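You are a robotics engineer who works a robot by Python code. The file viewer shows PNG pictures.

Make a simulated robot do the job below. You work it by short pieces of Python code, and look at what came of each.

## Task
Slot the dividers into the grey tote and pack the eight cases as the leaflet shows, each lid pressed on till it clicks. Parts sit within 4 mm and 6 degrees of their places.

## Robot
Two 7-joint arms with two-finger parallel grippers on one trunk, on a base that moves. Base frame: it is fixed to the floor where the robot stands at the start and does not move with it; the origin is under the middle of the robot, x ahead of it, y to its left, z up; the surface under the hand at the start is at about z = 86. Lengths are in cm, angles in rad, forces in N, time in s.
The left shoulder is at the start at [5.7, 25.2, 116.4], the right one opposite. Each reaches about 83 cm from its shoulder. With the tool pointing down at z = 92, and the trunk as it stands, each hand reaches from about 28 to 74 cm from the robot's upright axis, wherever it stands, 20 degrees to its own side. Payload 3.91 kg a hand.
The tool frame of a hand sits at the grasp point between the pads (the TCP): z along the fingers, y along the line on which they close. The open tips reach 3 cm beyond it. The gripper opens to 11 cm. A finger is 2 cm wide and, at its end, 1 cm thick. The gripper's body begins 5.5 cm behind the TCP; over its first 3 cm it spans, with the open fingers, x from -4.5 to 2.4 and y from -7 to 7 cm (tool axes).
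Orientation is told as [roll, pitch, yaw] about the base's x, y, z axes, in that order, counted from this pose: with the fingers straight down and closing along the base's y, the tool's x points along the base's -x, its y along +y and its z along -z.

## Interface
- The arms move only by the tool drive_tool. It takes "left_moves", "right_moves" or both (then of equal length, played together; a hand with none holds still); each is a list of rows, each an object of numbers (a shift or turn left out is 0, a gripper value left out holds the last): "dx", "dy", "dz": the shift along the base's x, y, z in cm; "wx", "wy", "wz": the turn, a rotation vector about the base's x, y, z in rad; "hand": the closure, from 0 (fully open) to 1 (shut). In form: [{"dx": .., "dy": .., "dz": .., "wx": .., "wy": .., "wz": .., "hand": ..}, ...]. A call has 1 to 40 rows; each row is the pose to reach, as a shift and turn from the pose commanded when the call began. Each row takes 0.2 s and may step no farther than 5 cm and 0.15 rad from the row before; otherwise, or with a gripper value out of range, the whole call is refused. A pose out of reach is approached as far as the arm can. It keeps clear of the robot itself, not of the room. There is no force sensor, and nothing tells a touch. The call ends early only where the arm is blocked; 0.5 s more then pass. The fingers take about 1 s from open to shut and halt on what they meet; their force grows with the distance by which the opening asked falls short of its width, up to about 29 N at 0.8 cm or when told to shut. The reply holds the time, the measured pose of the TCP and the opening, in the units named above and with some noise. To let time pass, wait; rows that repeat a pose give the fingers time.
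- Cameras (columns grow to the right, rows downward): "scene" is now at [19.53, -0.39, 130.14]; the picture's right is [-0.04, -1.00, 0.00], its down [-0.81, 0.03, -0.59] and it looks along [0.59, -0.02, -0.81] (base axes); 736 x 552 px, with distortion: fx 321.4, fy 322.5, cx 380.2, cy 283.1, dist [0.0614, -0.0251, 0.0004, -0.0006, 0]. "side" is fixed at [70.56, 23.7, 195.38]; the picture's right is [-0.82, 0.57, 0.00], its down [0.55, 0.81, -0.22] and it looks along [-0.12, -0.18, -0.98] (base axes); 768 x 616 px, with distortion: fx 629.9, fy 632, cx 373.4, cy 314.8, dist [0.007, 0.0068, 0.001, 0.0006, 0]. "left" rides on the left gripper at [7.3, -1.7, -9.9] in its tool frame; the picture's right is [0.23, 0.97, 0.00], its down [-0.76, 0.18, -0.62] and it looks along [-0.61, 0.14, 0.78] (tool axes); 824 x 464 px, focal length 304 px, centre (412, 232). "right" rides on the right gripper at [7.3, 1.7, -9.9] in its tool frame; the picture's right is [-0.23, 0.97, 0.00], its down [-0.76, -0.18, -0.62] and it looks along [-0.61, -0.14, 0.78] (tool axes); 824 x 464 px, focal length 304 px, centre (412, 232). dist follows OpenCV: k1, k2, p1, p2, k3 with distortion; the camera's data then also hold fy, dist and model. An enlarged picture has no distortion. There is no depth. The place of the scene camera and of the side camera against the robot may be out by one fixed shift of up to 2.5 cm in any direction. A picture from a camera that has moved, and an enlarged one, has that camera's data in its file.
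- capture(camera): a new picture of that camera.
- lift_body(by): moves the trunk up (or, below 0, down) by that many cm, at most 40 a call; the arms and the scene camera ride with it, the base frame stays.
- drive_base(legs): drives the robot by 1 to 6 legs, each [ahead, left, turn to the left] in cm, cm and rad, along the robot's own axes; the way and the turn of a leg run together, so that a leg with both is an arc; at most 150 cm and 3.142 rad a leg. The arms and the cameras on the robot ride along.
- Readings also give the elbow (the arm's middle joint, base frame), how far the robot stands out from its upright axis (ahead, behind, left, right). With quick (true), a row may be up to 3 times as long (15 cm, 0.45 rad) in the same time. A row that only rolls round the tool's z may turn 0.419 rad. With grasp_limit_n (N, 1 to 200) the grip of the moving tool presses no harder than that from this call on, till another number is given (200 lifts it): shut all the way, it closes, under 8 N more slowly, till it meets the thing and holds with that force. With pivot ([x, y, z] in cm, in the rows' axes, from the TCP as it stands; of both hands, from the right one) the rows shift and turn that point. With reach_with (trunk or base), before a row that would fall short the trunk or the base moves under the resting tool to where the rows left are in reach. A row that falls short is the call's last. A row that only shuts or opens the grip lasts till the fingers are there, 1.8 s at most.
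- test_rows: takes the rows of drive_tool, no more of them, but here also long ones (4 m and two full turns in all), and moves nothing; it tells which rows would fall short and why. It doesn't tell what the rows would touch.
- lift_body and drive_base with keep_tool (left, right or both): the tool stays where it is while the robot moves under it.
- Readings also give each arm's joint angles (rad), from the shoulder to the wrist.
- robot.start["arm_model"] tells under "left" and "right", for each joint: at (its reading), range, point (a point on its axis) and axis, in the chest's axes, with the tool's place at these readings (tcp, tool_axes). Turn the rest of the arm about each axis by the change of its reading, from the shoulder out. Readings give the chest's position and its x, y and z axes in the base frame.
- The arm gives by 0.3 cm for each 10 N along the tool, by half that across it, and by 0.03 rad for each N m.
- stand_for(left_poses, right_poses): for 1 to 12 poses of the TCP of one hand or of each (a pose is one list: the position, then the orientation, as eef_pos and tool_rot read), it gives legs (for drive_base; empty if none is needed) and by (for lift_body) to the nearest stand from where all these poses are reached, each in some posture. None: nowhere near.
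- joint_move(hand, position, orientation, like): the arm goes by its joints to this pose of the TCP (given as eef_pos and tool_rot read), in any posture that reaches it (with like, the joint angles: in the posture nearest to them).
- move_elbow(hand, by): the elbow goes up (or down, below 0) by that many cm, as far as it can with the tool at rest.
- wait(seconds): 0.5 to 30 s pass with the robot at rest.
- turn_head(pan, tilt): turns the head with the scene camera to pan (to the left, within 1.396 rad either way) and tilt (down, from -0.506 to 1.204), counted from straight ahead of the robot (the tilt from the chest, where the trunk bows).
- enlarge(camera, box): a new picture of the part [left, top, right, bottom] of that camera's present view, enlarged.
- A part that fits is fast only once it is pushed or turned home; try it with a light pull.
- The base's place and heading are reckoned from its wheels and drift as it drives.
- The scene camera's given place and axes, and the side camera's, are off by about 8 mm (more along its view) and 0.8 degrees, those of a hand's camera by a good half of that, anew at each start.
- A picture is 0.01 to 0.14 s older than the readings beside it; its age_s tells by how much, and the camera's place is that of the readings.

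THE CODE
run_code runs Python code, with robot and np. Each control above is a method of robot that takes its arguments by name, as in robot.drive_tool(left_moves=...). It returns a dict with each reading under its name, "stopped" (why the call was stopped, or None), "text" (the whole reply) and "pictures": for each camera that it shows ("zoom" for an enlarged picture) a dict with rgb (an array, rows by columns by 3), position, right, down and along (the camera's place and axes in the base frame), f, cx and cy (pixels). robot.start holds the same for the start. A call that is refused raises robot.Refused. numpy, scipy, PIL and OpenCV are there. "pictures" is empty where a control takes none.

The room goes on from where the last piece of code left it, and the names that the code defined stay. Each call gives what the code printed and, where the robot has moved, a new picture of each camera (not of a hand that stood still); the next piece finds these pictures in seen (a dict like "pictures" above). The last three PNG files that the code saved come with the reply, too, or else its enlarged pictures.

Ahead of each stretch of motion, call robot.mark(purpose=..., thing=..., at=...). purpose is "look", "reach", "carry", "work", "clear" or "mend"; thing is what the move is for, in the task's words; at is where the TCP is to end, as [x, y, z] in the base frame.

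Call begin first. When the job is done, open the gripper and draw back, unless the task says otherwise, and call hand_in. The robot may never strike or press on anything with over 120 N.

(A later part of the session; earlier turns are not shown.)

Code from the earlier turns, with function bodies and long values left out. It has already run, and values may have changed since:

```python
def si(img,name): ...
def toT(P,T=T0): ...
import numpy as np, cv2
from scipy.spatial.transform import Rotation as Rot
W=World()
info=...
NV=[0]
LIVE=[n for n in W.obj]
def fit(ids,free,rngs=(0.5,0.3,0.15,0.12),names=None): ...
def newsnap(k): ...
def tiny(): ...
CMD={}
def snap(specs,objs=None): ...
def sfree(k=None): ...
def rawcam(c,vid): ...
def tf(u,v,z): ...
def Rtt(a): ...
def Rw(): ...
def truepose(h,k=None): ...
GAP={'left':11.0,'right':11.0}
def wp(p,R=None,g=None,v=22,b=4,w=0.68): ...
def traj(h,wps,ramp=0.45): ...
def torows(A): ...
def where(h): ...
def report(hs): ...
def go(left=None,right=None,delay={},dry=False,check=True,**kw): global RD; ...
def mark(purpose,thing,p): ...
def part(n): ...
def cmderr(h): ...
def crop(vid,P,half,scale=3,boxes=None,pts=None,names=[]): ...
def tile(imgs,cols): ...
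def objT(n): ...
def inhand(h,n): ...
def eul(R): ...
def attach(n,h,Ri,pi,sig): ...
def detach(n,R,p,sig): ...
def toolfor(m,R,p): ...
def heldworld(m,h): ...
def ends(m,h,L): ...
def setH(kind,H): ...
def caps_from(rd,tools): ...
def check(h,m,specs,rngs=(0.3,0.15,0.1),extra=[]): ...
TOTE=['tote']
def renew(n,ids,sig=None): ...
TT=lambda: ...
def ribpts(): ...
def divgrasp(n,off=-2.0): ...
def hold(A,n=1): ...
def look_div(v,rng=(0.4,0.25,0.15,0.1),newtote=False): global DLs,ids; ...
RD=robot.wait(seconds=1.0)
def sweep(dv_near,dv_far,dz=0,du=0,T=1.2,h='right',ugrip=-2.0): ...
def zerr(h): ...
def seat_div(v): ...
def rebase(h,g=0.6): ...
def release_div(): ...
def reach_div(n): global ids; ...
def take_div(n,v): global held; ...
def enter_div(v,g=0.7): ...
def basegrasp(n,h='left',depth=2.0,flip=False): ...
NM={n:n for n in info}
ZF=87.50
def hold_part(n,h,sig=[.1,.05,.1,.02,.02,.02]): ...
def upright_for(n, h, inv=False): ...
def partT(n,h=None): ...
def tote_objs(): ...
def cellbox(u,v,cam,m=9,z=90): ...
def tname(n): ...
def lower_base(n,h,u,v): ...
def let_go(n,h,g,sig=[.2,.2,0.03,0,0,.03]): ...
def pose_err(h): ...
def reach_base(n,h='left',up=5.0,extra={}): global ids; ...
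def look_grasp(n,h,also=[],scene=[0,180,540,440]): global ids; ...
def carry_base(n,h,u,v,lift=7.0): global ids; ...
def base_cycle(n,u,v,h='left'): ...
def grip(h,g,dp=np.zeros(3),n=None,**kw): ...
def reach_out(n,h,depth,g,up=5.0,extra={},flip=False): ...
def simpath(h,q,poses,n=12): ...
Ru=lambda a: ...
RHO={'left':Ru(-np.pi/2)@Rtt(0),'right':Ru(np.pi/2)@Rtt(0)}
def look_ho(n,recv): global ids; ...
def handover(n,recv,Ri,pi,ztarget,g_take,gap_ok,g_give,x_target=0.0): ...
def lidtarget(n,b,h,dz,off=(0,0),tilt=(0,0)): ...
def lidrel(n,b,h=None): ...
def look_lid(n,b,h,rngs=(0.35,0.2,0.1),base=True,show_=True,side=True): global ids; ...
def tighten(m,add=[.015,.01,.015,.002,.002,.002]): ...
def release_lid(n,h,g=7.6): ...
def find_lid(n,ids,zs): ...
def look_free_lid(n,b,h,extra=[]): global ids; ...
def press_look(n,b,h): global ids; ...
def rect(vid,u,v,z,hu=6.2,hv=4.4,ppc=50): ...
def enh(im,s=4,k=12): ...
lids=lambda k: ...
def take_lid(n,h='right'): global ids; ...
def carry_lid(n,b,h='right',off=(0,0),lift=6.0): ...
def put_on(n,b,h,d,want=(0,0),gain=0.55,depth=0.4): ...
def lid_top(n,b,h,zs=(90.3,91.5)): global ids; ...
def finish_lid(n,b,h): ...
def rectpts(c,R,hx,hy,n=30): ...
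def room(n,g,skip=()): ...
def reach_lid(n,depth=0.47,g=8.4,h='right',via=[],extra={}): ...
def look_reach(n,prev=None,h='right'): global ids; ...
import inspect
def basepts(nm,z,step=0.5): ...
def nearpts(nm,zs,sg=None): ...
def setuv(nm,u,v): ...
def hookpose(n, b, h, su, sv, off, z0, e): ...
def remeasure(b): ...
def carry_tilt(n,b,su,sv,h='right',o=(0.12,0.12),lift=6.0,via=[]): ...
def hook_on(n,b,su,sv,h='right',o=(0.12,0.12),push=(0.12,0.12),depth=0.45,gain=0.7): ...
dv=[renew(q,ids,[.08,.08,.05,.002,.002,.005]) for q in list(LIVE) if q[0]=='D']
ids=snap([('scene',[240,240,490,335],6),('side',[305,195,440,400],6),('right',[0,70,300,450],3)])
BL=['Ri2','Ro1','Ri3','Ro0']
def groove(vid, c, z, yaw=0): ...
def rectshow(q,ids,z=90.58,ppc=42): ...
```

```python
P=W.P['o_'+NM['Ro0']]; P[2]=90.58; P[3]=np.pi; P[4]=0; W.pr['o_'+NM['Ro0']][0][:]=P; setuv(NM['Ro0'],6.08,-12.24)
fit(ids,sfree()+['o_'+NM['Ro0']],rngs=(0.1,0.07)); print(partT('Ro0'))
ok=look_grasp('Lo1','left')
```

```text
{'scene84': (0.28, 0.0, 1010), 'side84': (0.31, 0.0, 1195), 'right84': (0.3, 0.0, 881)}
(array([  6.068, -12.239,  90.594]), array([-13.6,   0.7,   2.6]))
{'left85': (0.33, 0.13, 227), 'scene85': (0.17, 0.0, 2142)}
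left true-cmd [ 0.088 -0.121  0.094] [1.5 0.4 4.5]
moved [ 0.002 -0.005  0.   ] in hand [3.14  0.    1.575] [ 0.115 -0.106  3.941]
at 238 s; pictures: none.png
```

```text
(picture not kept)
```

```python
ok=base_cycle('Lo1',-5.80,12.07); print(ok)
```

```text
left at [ 2.354 37.487 91.05 ] err [-0.035 -0.097  0.103] mrad [ 1.  -0.  -3.3] gap 4.03 q [2.157, 1.243, -1.967, 2.019, 1.515, -1.332, -0.853] elb [-21.  56. 117.]
t 243.1 stopped None chest [14.87, 13.31, 117.29]
left at [-5.795 11.972 91.42 ] err [-0.116 -0.1    0.029] mrad [-0.5 -4.5 -4.7] gap 4.03 q [2.15, 0.581, -1.943, 2.29, 1.478, -1.271, 1.691] elb [ -5.  42. 120.]
t 248.2 stopped None chest [14.86, 13.38, 117.05]
{'left86': (0.28, 0.09, 259)}
left true-cmd [-0.043 -0.022  0.021] [ 0.6 -4.6 -3.4]
Lo1 [-0.038 -0.018 -0.032] [ 0.5 -0.   0.8]
left at [-5.721 12.004 91.3  ] err [-0.042 -0.068 -0.085] mrad [-0.5 -2.5 -4.7] gap 1.42 q [2.149, 0.579, -1.943, 2.29, 1.477, -1.271, 1.691] elb [ -5.  42. 119.]
t 249.3 stopped None chest [14.88, 13.38, 117.03]
True
at 249 s; pictures: scene, left, side, none.png
```

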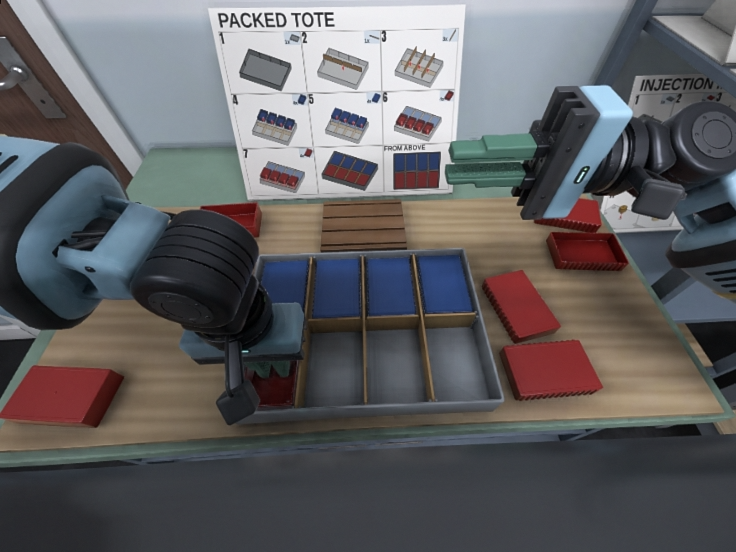

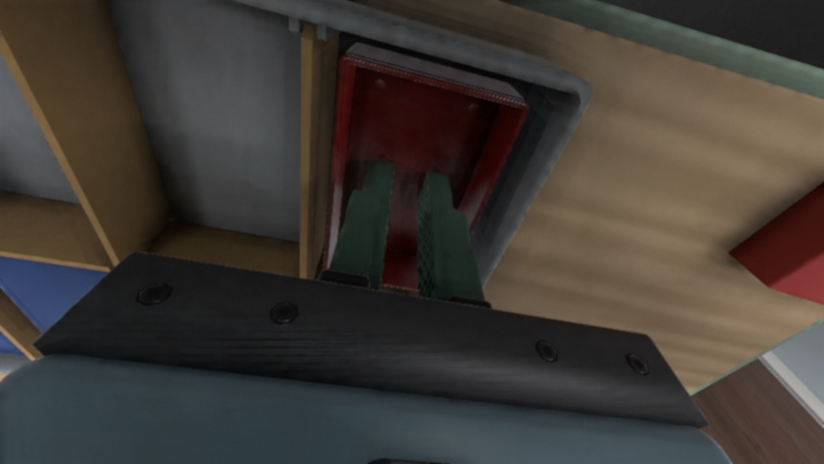

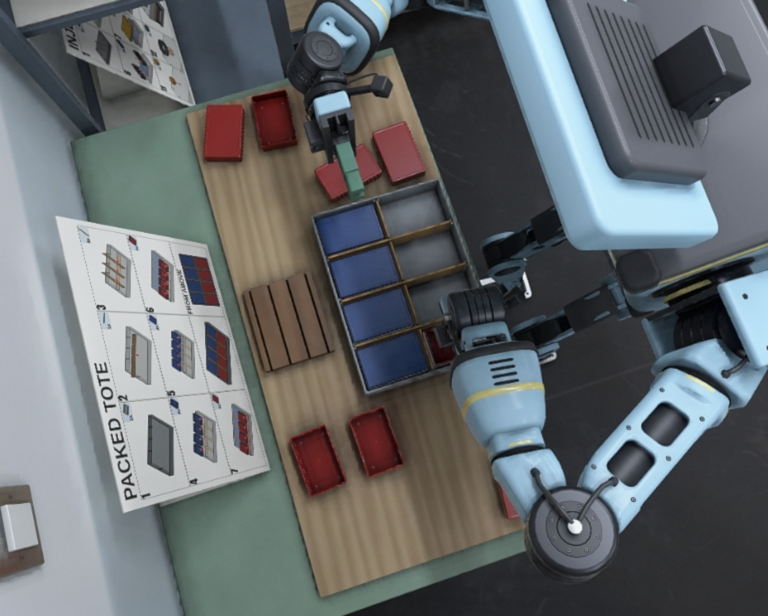

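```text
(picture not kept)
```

```python
n='Lo0'; print(info[n],room(n,8.3)); Rg,pg=basegrasp(NM[n],'left',1.6); print(toT(pg,TT()),Rot.from_matrix(Rg@Rtt(0).T).as_rotvec())
reach_out(n,'left',1.6,8.3)
ok=look_grasp(n,'left',['Lo1'])
```

```text
('base', 'red', 1) {}
[-7.712 37.557 91.366] [-0.    -0.    -1.671]
left at [-7.887 37.506 91.42 ] err [-0.175 -0.051  0.054] mrad [-4.2 -1.6 -3.3] gap 8.35 q [2.145, 1.518, -1.967, 2.37, 1.405, -1.396, -0.815] elb [-30.  59. 116.]
t 253.9 stopped None chest [14.82, 13.32, 117.4]
{'left87': (0.25, 0.03, 184), 'scene87': (0.17, 0.01, 2098)}
left true-cmd [-0.111 -0.043 -0.028] [-3.  -0.5 -2.5]
moved [ 0.001 -0.033  0.   ] in hand [ 0.003 -0.001  1.568] [0.029 0.119 1.372]
Lo1 (array([-5.833, 12.05 , 87.499]), array([-0. ,  0. ,  0.2]))
at 254 s; pictures: scene, left, side, none.png
```

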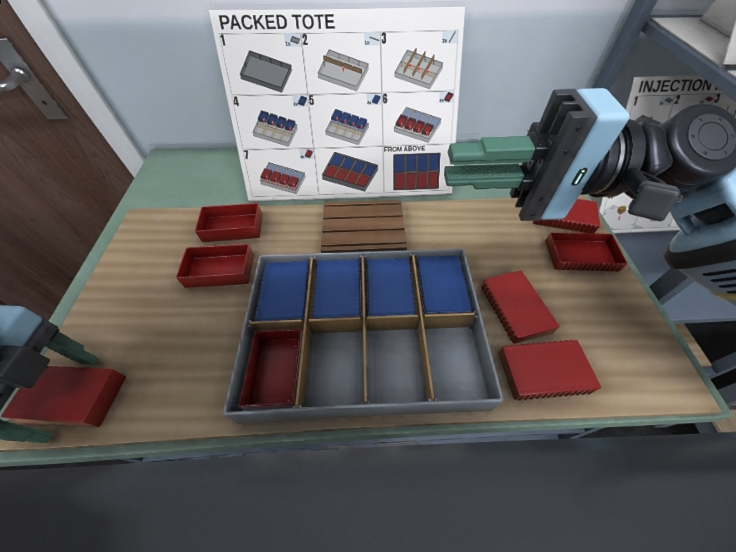

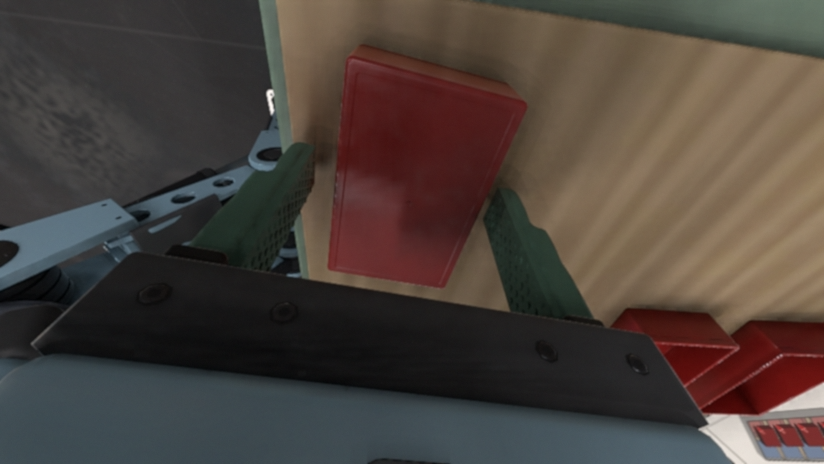

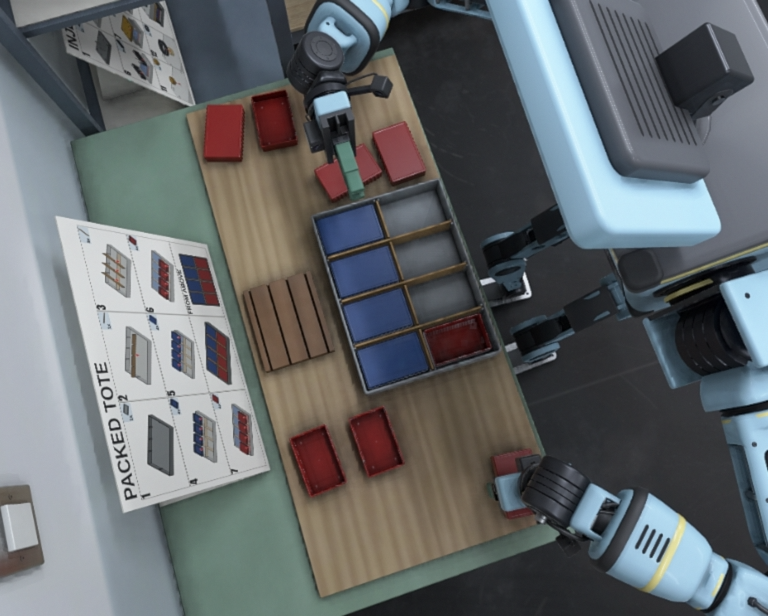

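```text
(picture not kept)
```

```python
grip('left',5.7); assert 6.2<RD['left_finger_gap']<6.5
hold_part(n,'left'); rebase('left',0.5)
pc=CMD['left'][1]; pl=tf(5,2.6,112); pr=tf(5,-6.2,112)
AL=traj('left',[wp(pc+[0,0,7],v=12,b=3),wp(tf(5,7,112),RHO['left'],b=2),wp(pl,v=8)])
AR=traj('right',[wp(pr,RHO['right'],1.4,v=6)])
mark('carry',tname(n),pl)
go(left=hold(AL,1),right=AR,delay={'right':len(AL)-len(AR)})
Ri,pi=look_ho(n,'right')
```

```text
left at [-7.909 37.51  91.43 ] err [-0.197 -0.047  0.07 ] mrad [-3.2 -1.7 -3.3] gap 6.37 q [2.145, 1.518, -1.967, 2.37, 1.405, -1.396, -0.815] elb [-30.  59. 116.]
t 255.1 stopped None chest [14.82, 13.32, 117.4]
left at [  4.875   2.732 111.99 ] err [-0.125  0.132 -0.01 ] mrad [ 3.8 -5.   1.3] gap 6.37 q [1.632, 0.822, -1.274, 2.002, 2.667, -0.461, 0.291] elb [-11.  48. 109.]
right at [  4.967  -6.307 111.93 ] err [-0.033 -0.107 -0.07 ] mrad [ 4.2 -1.  -0.8] gap 1.33 q [1.258, 0.794, -0.785, 2.009, 2.292, -0.714, 0.595] elb [-14. -47. 102.]
t 260.1 stopped None chest [14.82, 13.32, 117.37]
{'scene88': (0.27, 0.0, 840), 'right88': (0.3, 0.05, 594), 'left88': (0.34, 0.01, 588), 'side88': (0.27, 0.02, 901)}
left true-cmd [-0.067  0.072 -0.234] [ 2.9 -3.8 -1.8]
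right true-cmd [ 0.032 -0.065 -0.172] [ 5.6 -2.1 -1.5]
giver [ 0.052 -0.01   1.372 -0.    -0.006  1.569] in receiver [-3.141  0.008 -1.571] [ 0.147 -0.099  7.564]
at 260 s; pictures: scene, right, left, side, none.png
```

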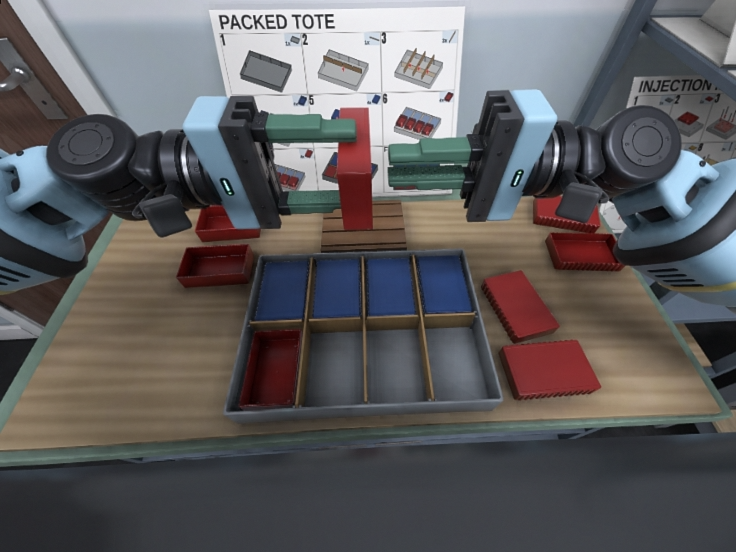

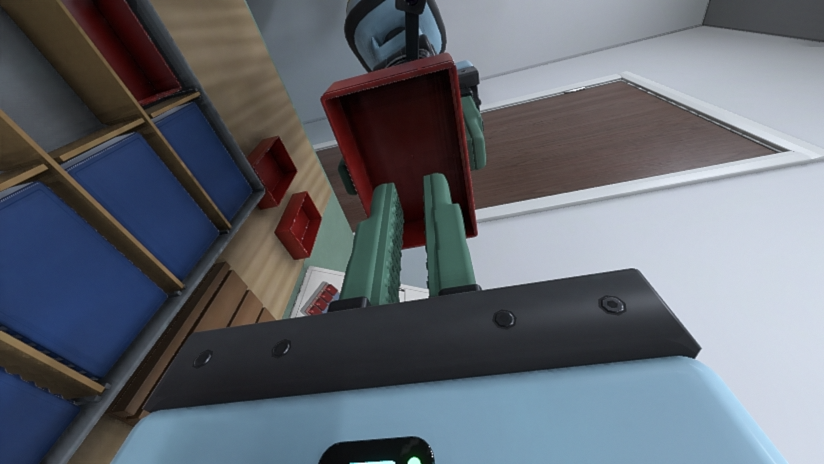

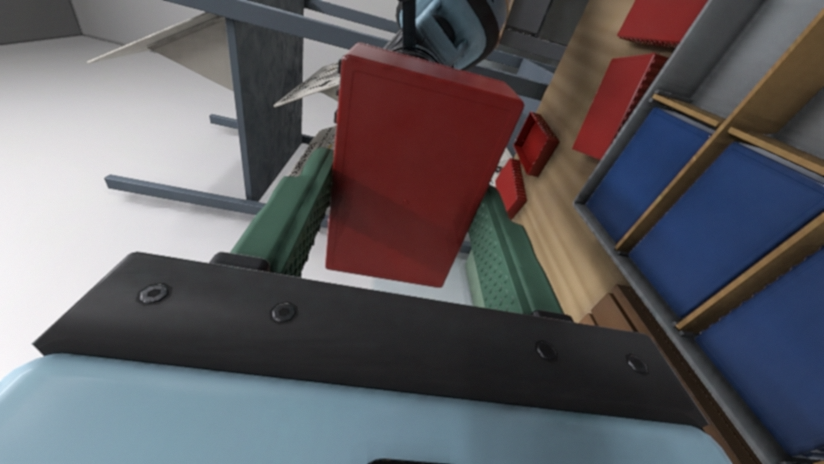

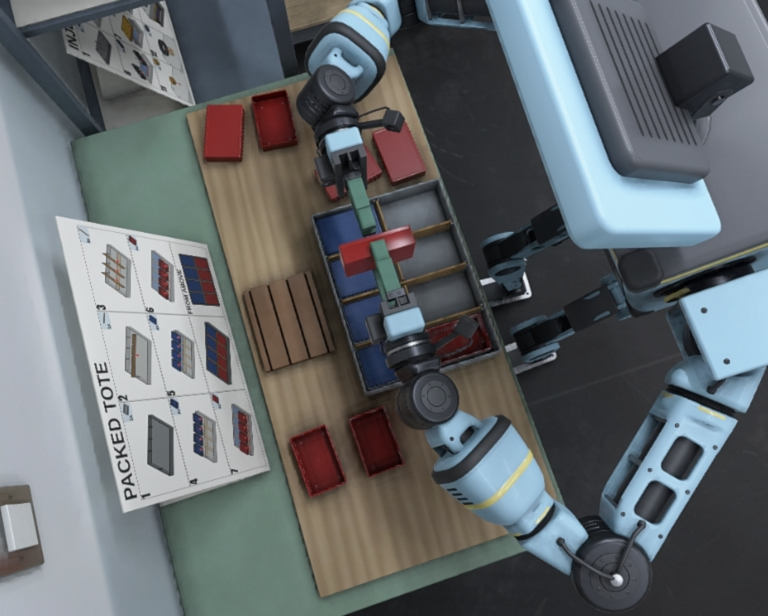

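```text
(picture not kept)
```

```python
handover(n,'right',Ri,pi,3.85,4.5,(3.85,4.2),8.3)
ids=snap([('right',[200,0,650,310],2),('scene',[230,60,520,290],4)])
k=NV[0]
for h in GAP: W.pr['h_%s%d'%(h,k)][1][:]=[.1]*3+[.002]*3
fit(ids,sfree()+['o_'+NM[n]],rngs=(0.35,0.2,0.1)); print(W.P['o_'+NM[n]])
```

```text
right at [  4.907  -2.6   111.78 ] err [ 0.024 -0.05   0.03 ] mrad [-0.3  1.7  0.4] gap 1.33 q [1.311, 0.719, -0.864, 2.009, 2.199, -0.642, 0.665] elb [-12. -45. 101.]
t 261.8 stopped None chest [14.82, 13.31, 117.37]
right at [  4.91  -2.61 111.79] err [ 0.027 -0.06   0.046] mrad [-0.3  1.7  0.4] gap 4.05 q [1.311, 0.719, -0.864, 2.009, 2.199, -0.642, 0.665] elb [-12. -45. 102.]
t 267.3 stopped None chest [14.83, 13.31, 117.37]
left at [  4.872   2.742 112.   ] err [-0.074  0.084  0.193] mrad [2.5 5.  1.7] gap 8.26 q [1.635, 0.822, -1.278, 2.002, 2.669, -0.461, 0.298] elb [-11.  48. 109.]
t 268.3 stopped None chest [14.83, 13.31, 117.37]
{'right89': (0.32, 0.08, 535), 'scene89': (0.27, 0.02, 775)}
[ 0.029 -0.001  3.931 -3.142  0.007 -1.571]
at 268 s; pictures: scene, right, left, side, none.png
```

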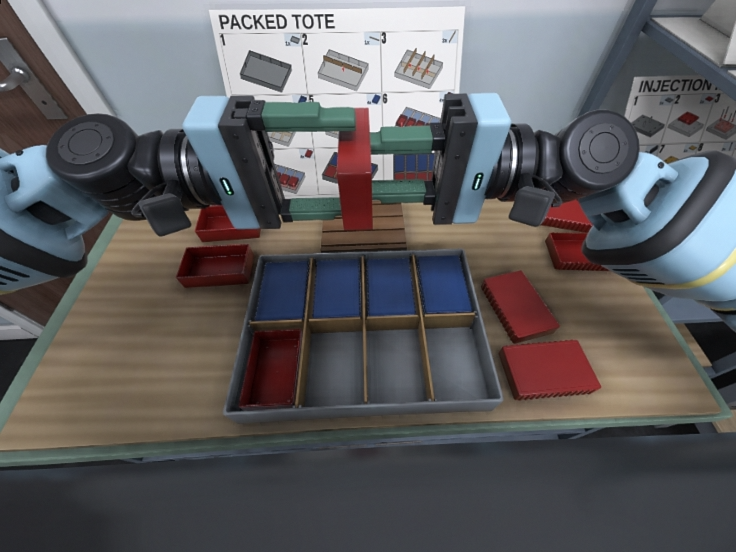

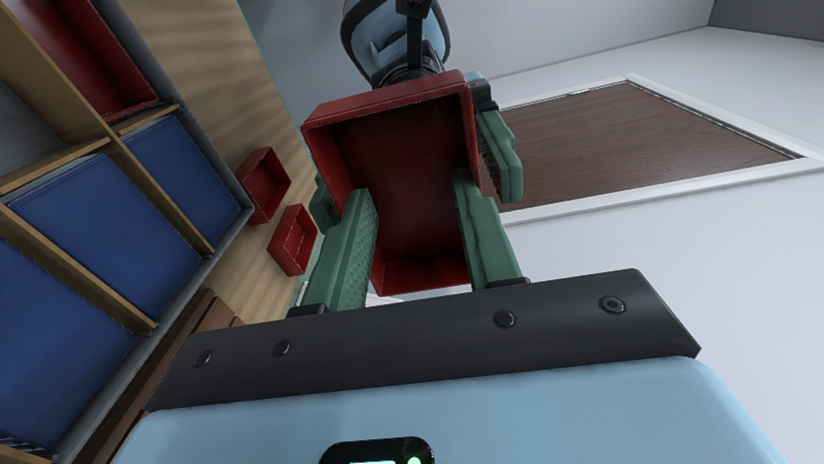

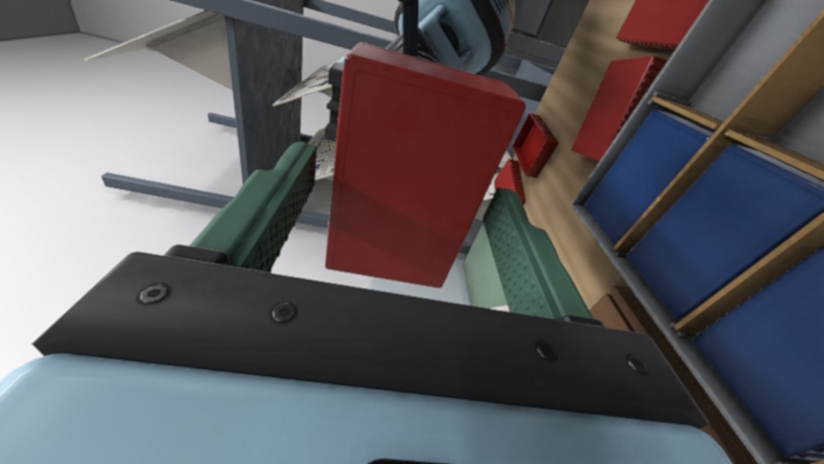

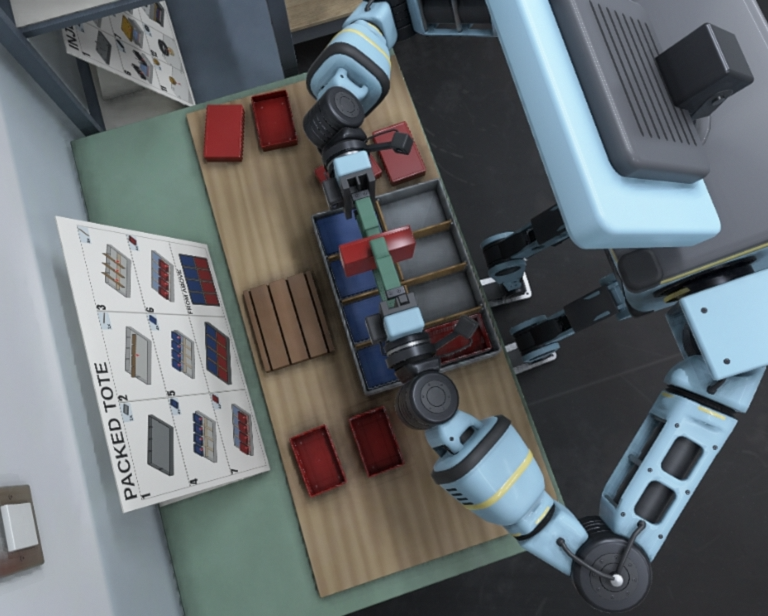

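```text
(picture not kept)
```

```python
tighten(NM[n]); rebase('right',0.5)
Rg,pg=basegrasp(NM['Li2'],'left'); u_,v_=-5.80,-12.07
Rt,pt=toolfor(NM[n],upright_for(n,'right'),tf(u_,v_,92.2))
pl=CMD['left'][1]; pr=CMD['right'][1]
AL=traj('left',[wp(pl+Rw()@[0,6,0],v=12,b=2),wp(pg+[0,0,7],Rg,1.4,b=2),wp(pg+[0,0,3.2],v=6,b=0.5),wp(pg,v=5)])
AR=traj('right',[wp(pr+Rw()@[0,-3,0],v=10,b=1.5),wp(pt+[0,0,3],Rt,b=1.5),wp(pt,v=5)])
mark('carry',tname(n),pt-[0,0,4.7])
go(left=AL,right=hold(AR,1),delay={'right':1})
ids=snap([('right',[100,0,750,310],2),('scene',[300,240,560,440],3)]); fit(ids,sfree()+['o_'+NM[n]],rngs=(0.4,0.2,0.1)); cmderr('right'); print(partT(n,'right'),W.P['o_'+NM[n]])
```

```text
left at [12.624 24.018 91.19 ] err [ 0.092 -0.111  0.219] mrad [-3.1  2.9 -0.2] gap 1.34 q [1.761, 0.761, -1.431, 1.672, 1.407, -1.566, -0.635] elb [ -9.  47. 110.]
right at [ -5.764 -12.037  96.18 ] err [0.008 0.058 0.049] mrad [-2.5  4.3 -6. ] gap 4.05 q [1.894, 0.66, -1.511, 2.316, 1.518, -1.62, 1.663] elb [ -6. -43. 114.]
t 273.5 stopped None chest [14.89, 13.21, 117.06]
{'right90': (0.27, 0.06, 705), 'scene90': (0.21, 0.0, 816)}
right true-cmd [0.04  0.146 0.079] [-2.5  4.9 -6. ]
(array([ -5.801, -11.936,  92.28 ]), array([-1.2,  4.1, -5.5])) [ 0.051 -0.003  3.93  -3.141  0.005 -1.572]
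at 273 s; pictures: scene, right, left, side, none.png
```

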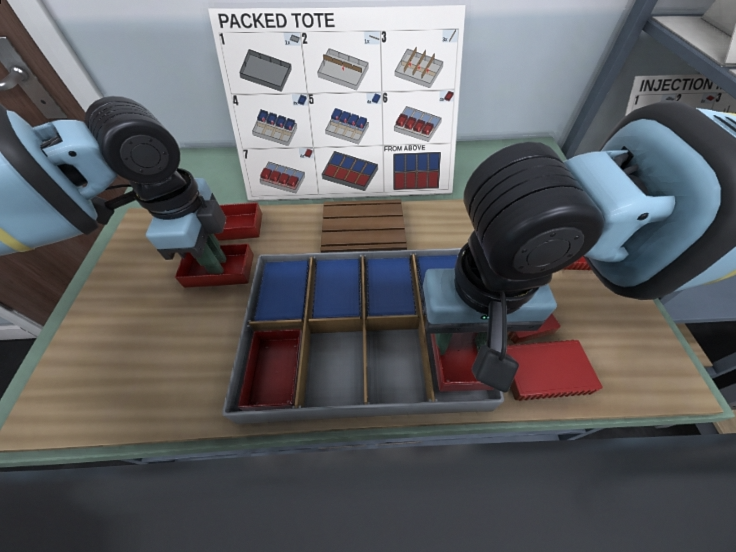

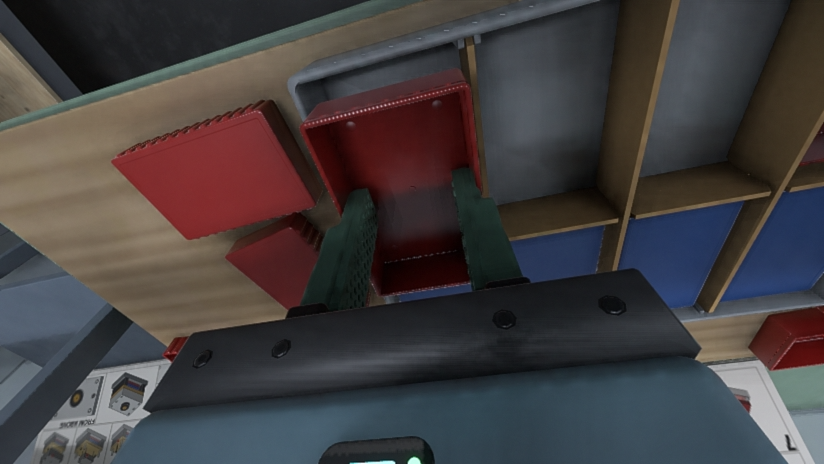

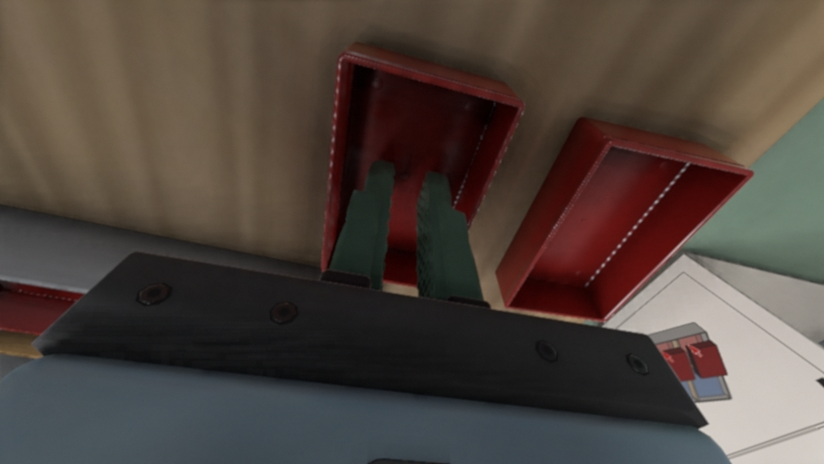

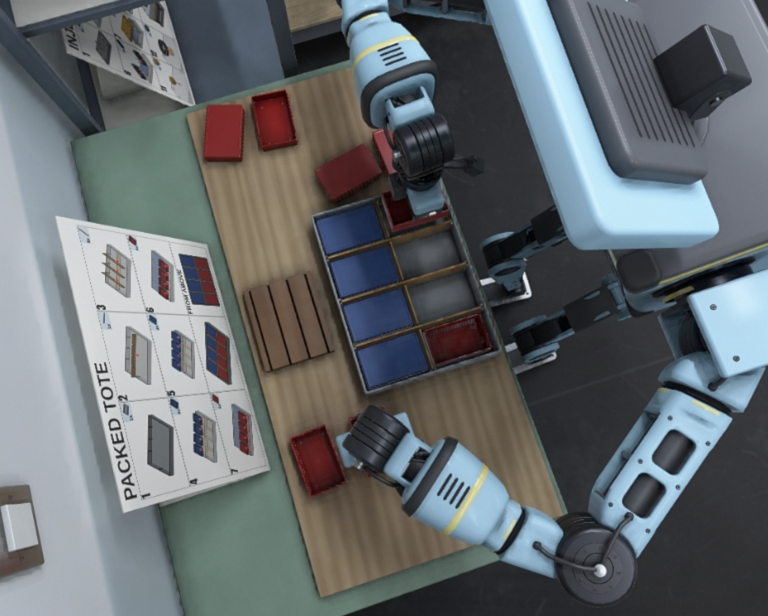

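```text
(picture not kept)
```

```python
lower_base(n,'right',u_,v_)
ids=snap([('right',[100,0,750,310],2)]); fit(ids,sfree()+['o_'+NM[n]],rngs=(0.4,0.2,0.1)); cmderr('right'); c,a=partT(n,'right'); print(c-[u_,v_,ZF],a)
if np.abs(c-[u_,v_,ZF]).max()<0.2: let_go(n,'right',1.4)
ok=look_grasp('Li2','left')
for fl in (False,True):
    Rg,pg=basegrasp(NM['Ri1'],'right',0.47,fl); print(fl,toT(pg,TT()),Rot.from_matrix(Rg@Rtt(0).T).as_rotvec())
print(room('Ri1',8.4))
```

```text
right at [ -5.905 -12.194  91.4  ] err [-0.158 -0.107  0.02 ] mrad [-3.2 -0.5 -0.5] gap 4.05 q [1.817, 0.663, -1.604, 2.302, 1.375, -1.557, 1.648] elb [ -6. -43. 111.]
t 275.3 stopped None chest [14.88, 13.22, 117.07]
{'right91': (0.35, 0.09, 451)}
right true-cmd [-0.051 -0.002  0.041] [-1.2 -0.7 -0.5]
[-0.04  -0.012  0.   ] [-1.9 -0.8 -1.4]
right at [ -5.915 -12.197  91.36 ] err [-0.167 -0.109 -0.014] mrad [-5.2 -0.5  1.5] gap 1.4 q [1.817, 0.661, -1.604, 2.302, 1.374, -1.559, 1.649] elb [ -6. -43. 111.]
t 276.4 stopped None chest [14.88, 13.21, 117.06]
{'left92': (0.25, 0.01, 281), 'scene92': (0.18, 0.01, 1372)}
left true-cmd [ 0.111 -0.08   0.198] [-2.6  0.3 -0. ]
moved [-0.002  0.005  0.001] in hand [-3.139  0.     1.57 ] [ 0.099 -0.11   4.045]
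False [  2.981 -23.606  91.783] [-0.   -0.   -2.91]
True [  2.981 -23.606  91.783] [0.    0.    0.232]
{}
at 276 s; pictures: scene, right, side, none.png
```

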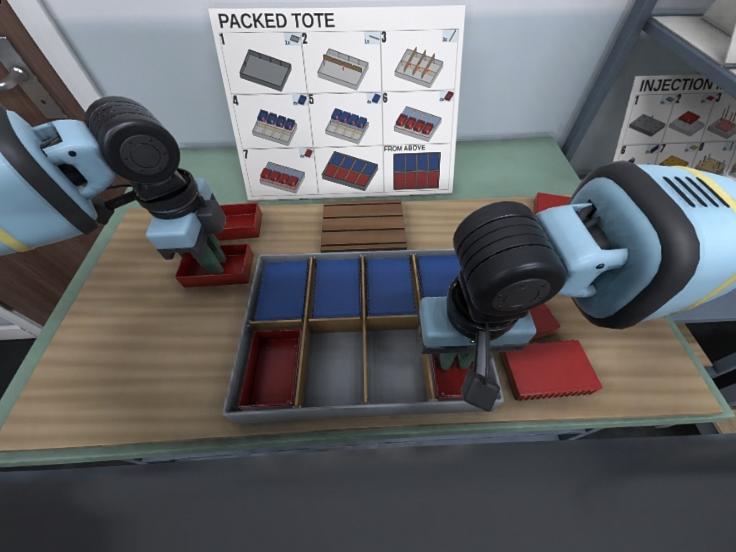

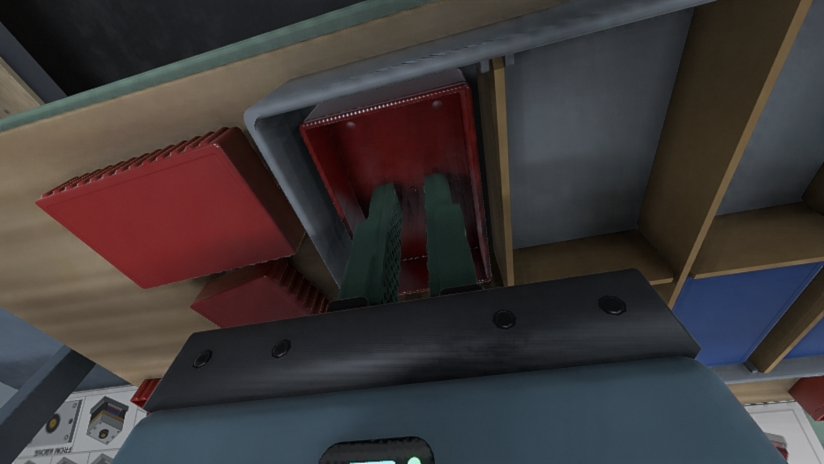

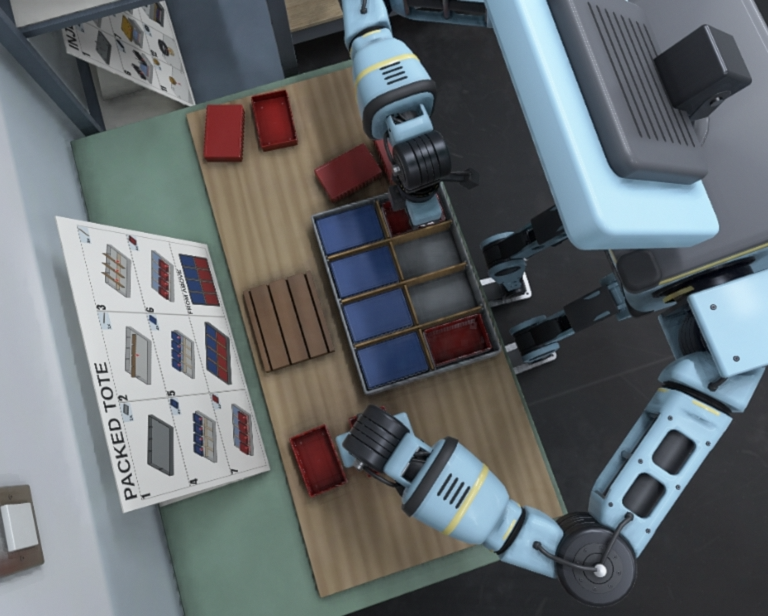

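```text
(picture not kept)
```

```python
Rg,pg=basegrasp(NM['Ri1'],'right',0.47,True); pc=CMD['right'][1]; mark('reach',tname('Ri1'),pg)
go(right=hold(traj('right',[wp(pc+[0,0,5.5],v=10,b=1.2),wp(pg+[0,0,4.8],Rg,8.4,b=1.5),wp(pg+[0,0,1.6],v=4,b=0.3),wp(pg,v=3)]),1))
ok=base_cycle('Li2',-5.79,-4.02); print(ok)
```

```text
right at [  2.818 -23.693  91.9  ] err [-0.163 -0.087  0.117] mrad [ 1.9 -3.7 -4.3] gap 8.43 q [1.82, 0.953, -1.539, 2.089, 1.426, -1.522, 0.915] elb [-12. -50. 113.]
t 279.4 stopped None chest [14.89, 13.21, 117.03]
left at [12.52  24.122 91.09 ] err [-0.013 -0.007  0.125] mrad [-3.1  1.9 -0.2] gap 4.02 q [1.761, 0.763, -1.431, 1.677, 1.407, -1.564, -0.632] elb [ -9.  47. 110.]
t 285.2 stopped None chest [14.88, 13.2, 117.04]
left at [-5.735 -4.036 91.56 ] err [-0.034 -0.018  0.065] mrad [ 1.4 -0.4  1.3] gap 4.02 q [1.803, 0.12, -1.581, 1.934, 1.379, -1.607, 1.808] elb [ -2.  27. 110.]
t 289.9 stopped None chest [14.88, 13.22, 117.06]
{'left93': (0.23, 0.05, 383)}
left true-cmd [-0.051  0.059  0.051] [-2.2 -0.9  0.6]
Li2 [-0.06   0.041 -0.011] [-1.5  4.5  0.2]
left at [-5.748 -4.03  91.52 ] err [-0.046 -0.011  0.031] mrad [ 1.4 -2.4  1.3] gap 1.44 q [1.801, 0.12, -1.581, 1.934, 1.379, -1.607, 1.808] elb [ -2.  27. 110.]
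t 291.1 stopped None chest [14.89, 13.21, 117.06]
True
at 291 s; pictures: scene, right, left, side, none.png
```

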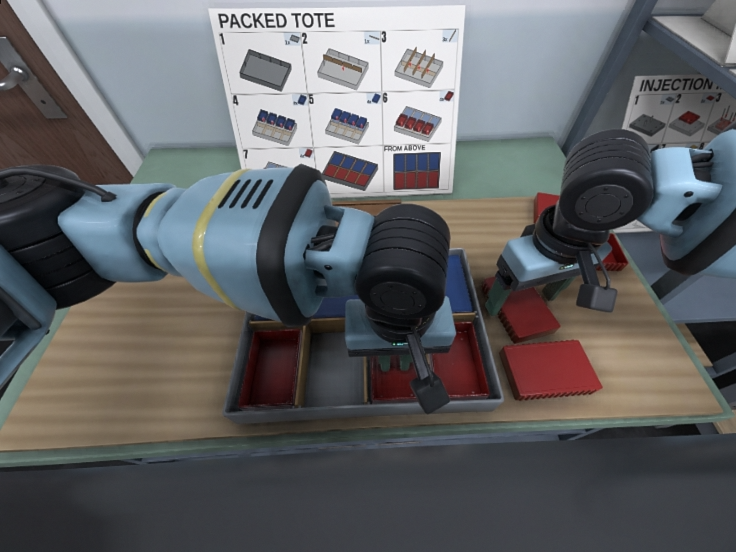

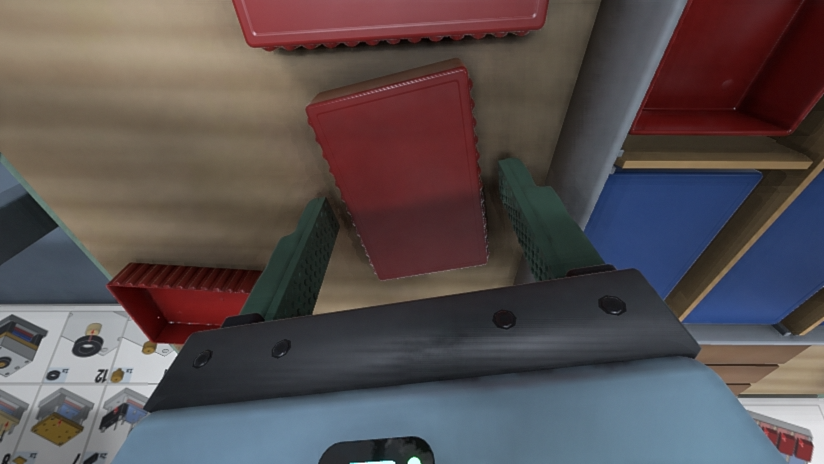

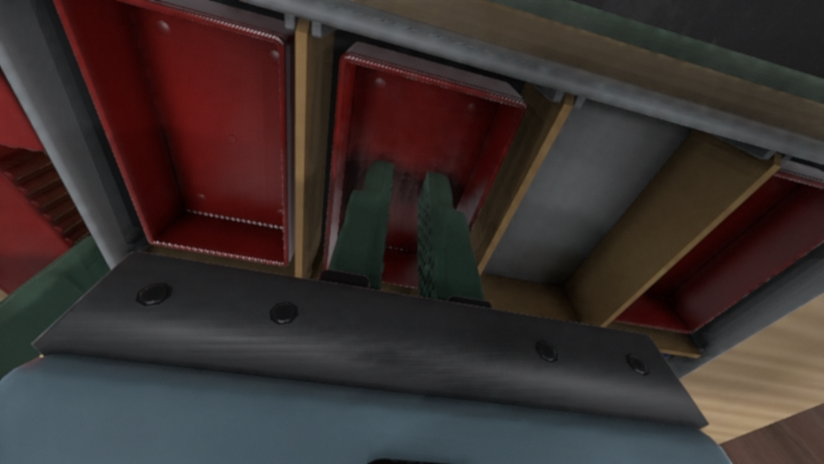

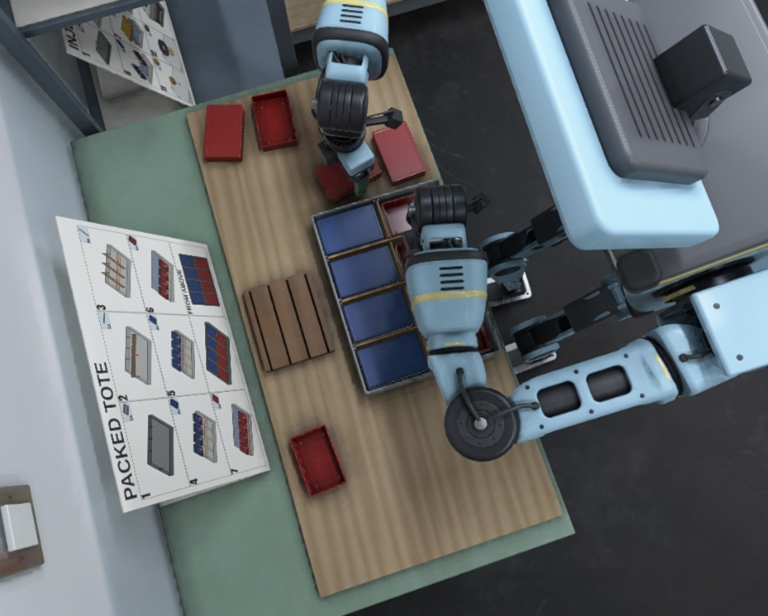

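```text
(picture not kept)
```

```python
Rg,pg=basegrasp(NM['Li3'],'left'); pc=CMD['left'][1]; mark('reach',tname('Li3'),pg)
go(left=[wp(pc+[0,0,5.5],v=10,b=1.5),wp(pg+[0,0,6.0],Rg,1.4,b=1.5),wp(pg+[0,0,3.2],v=6,b=0.5),wp(pg,v=5)])
def refit_all(ids,parts,first=(0.5,0.3)):
    st=[]
    for q in parts: NM[q]=renew(NM[q],ids,[.3,.3,0,0,0,.02]); st.append(NM[q])
    TOTE[0]=renew(TOTE[0],ids,[.4,.4,0,0,0,.02]); o0=W.P['o_'+TOTE[0]].copy(); st.append(TOTE[0])
    dv=[renew(q,ids,[.3,.3,.02,.001,.001,.02]) for q in list(LIVE) if q[0]=='D']
    fit(ids,sfree()+['o_'+q for q in st+dv],rngs=first+(0.15,0.1))
    print('tote moved',(W.P['o_'+TOTE[0]]-o0)[[0,1,5]])
    for q in parts: print(q,partT(q))
    for q in dv: print(q,toT(objT(q)[1],TT()))
    return st+dv
ids=snap([('scene',[200,215,540,440],4),('side',[300,170,510,400],5)])
W.measure(ids[0],rng=0.5); W.measure(ids[1],rng=0.5)
fit(ids,sfree(),rngs=(0.3,0.15),names=['board','rack',NM['Ri0'],NM['Li3']])
si(tile([crop(k,tf(0,0,91),18,3.6,names=[q for q in LIVE if q not in ('board','fleft','fright')]) for k in ids[:2]],2),'a.png')
```

```text
left at [22.531 24.244 91.02 ] err [-0.097  0.064  0.046] mrad [-3.9 -1.3  1.2] gap 1.44 q [1.833, 0.517, -1.489, 1.129, 1.45, -1.515, -0.888] elb [ -5.  40. 112.]
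t 295.6 stopped None chest [14.88, 13.31, 117.28]
{'scene94': (0.3, 0.08, 1877), 'side94': (0.3, 0.1, 1763)}
at 296 s; pictures: scene, left, side, none.png, a.png
```

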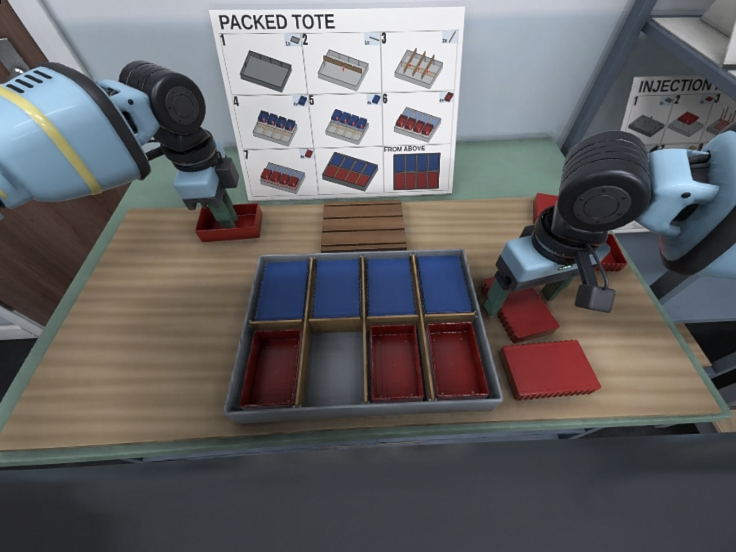

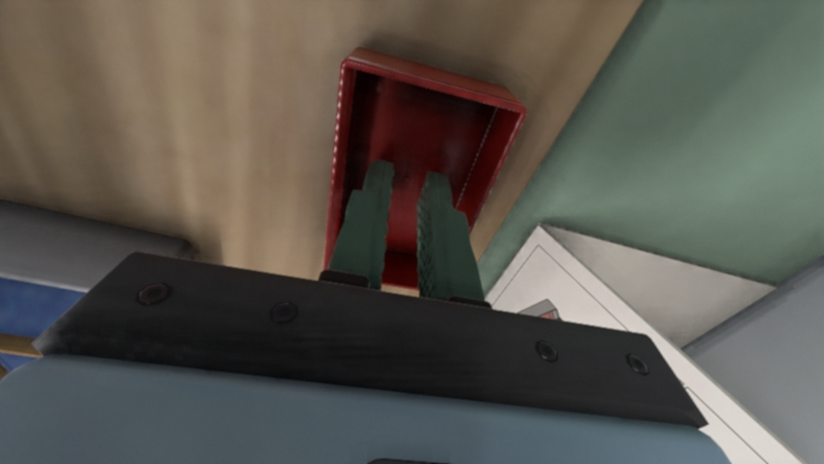

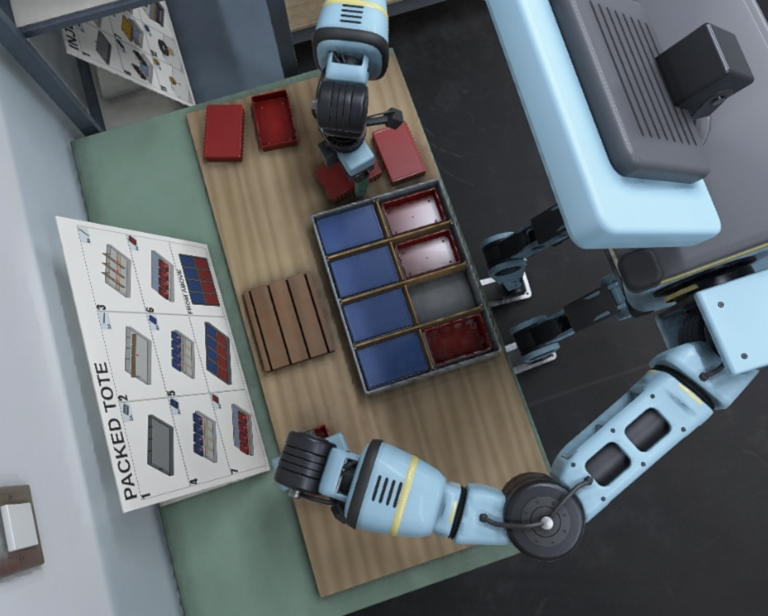

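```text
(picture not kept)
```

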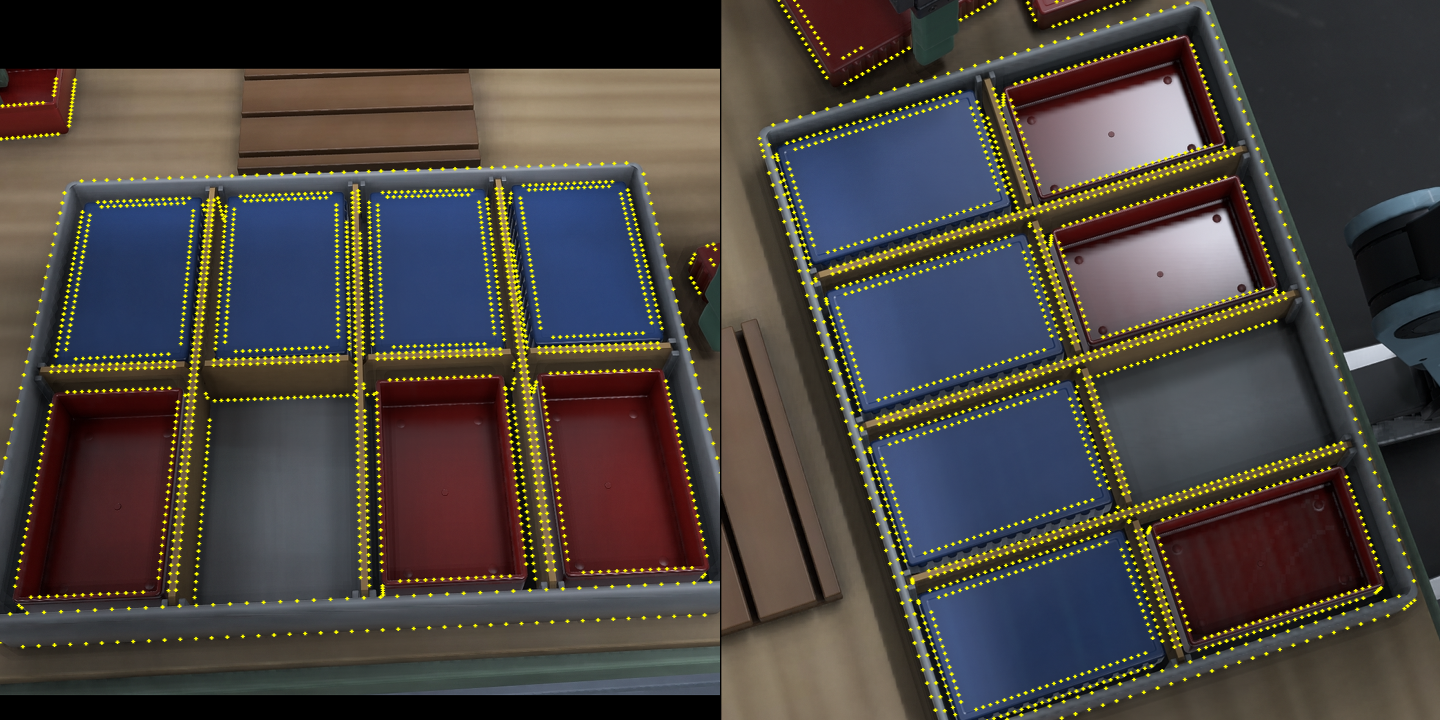

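```python
for q in ('Lo1','Lo0','Li2'): NM[q]=renew(NM[q],ids,[.1,.1,0,0,0,.01])
fit(ids,sfree()+['o_'+NM[q] for q in ('Lo1','Lo0','Li2')],rngs=(0.2,0.12,0.08))
for q in ('Lo1','Lo0','Li2'): print(q,partT(q))
ok=look_grasp('Li3','left')
if ok: ok=base_cycle('Li3',-5.77,4.0); print(ok)
```

```text
{'scene94': (0.22, 0.01, 1846), 'side94': (0.23, 0.0, 1752)}
Lo1 (array([-5.831, 12.066, 87.499]), array([-0. ,  0. , -2.1]))
Lo0 (array([ -5.817, -12.067,  87.5  ]), array([-0. ,  0. , -0.9]))
Li2 (array([-5.831, -3.963, 87.5  ]), array([-0. ,  0. , -0.9]))
{'left95': (0.3, 0.12, 201), 'scene95': (0.17, 0.0, 1955)}
left true-cmd [-0.007  0.064  0.098] [-2.8 -0.8  2.2]
moved [0.006 0.01  0.002] in hand [-3.139 -0.001  1.571] [-0.042  0.004  3.946]
left at [22.534 24.234 91.01 ] err [-0.095  0.054  0.042] mrad [-4.1  0.7  1.2] gap 4.04 q [1.833, 0.517, -1.489, 1.129, 1.449, -1.513, -0.888] elb [ -5.  40. 112.]
t 301.1 stopped None chest [14.88, 13.3, 117.28]
left at [-5.805  3.873 91.44 ] err [ 0.018 -0.125  0.045] mrad [-0.6 -2.2  2.3] gap 4.04 q [1.798, 0.368, -1.585, 2.142, 1.368, -1.599, 1.768] elb [ -3.  35. 110.]
t 305.8 stopped None chest [14.83, 13.24, 117.22]
{'left96': (0.32, 0.06, 374)}
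left true-cmd [0.019 0.028 0.031] [ 0.1 -1.8  0.5]
Li3 [0.015 0.027 0.011] [ 2.3 -0.   0.4]
left at [-5.81   3.892 91.39 ] err [ 0.012 -0.106  0.001] mrad [ 1.4 -0.2  2.3] gap 1.41 q [1.798, 0.368, -1.585, 2.14, 1.37, -1.599, 1.768] elb [ -3.  35. 110.]
t 307.0 stopped None chest [14.83, 13.23, 117.21]
True
at 307 s; pictures: scene, left, side, none.png
```

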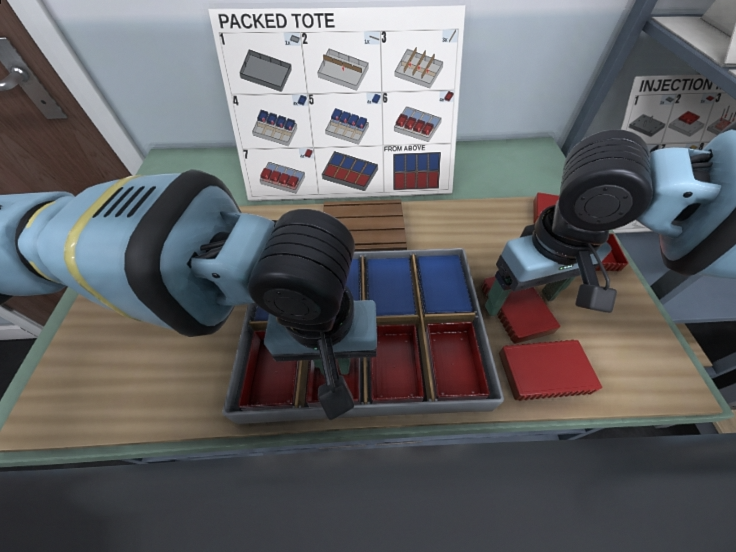

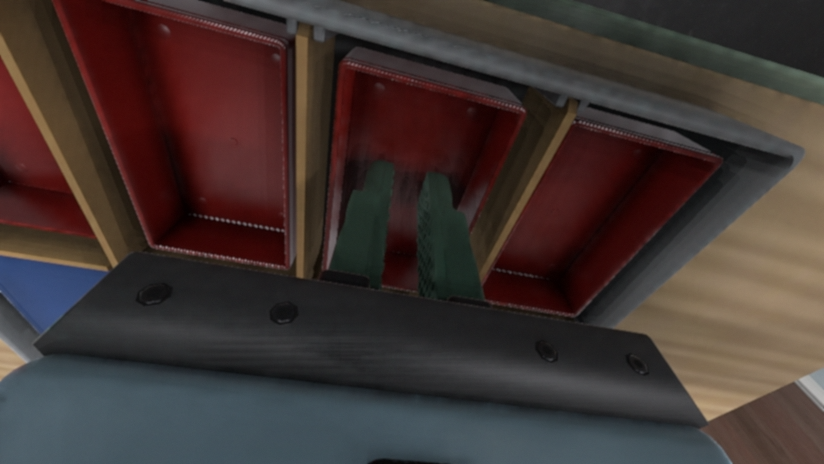

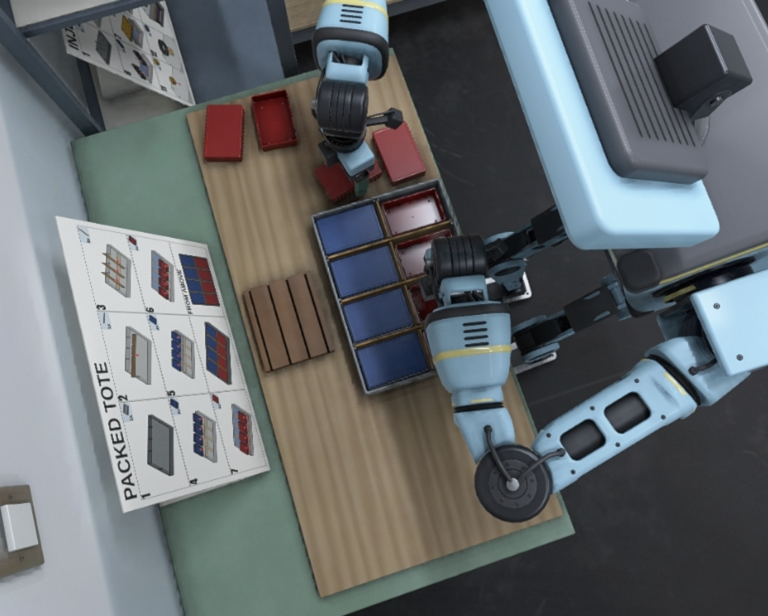

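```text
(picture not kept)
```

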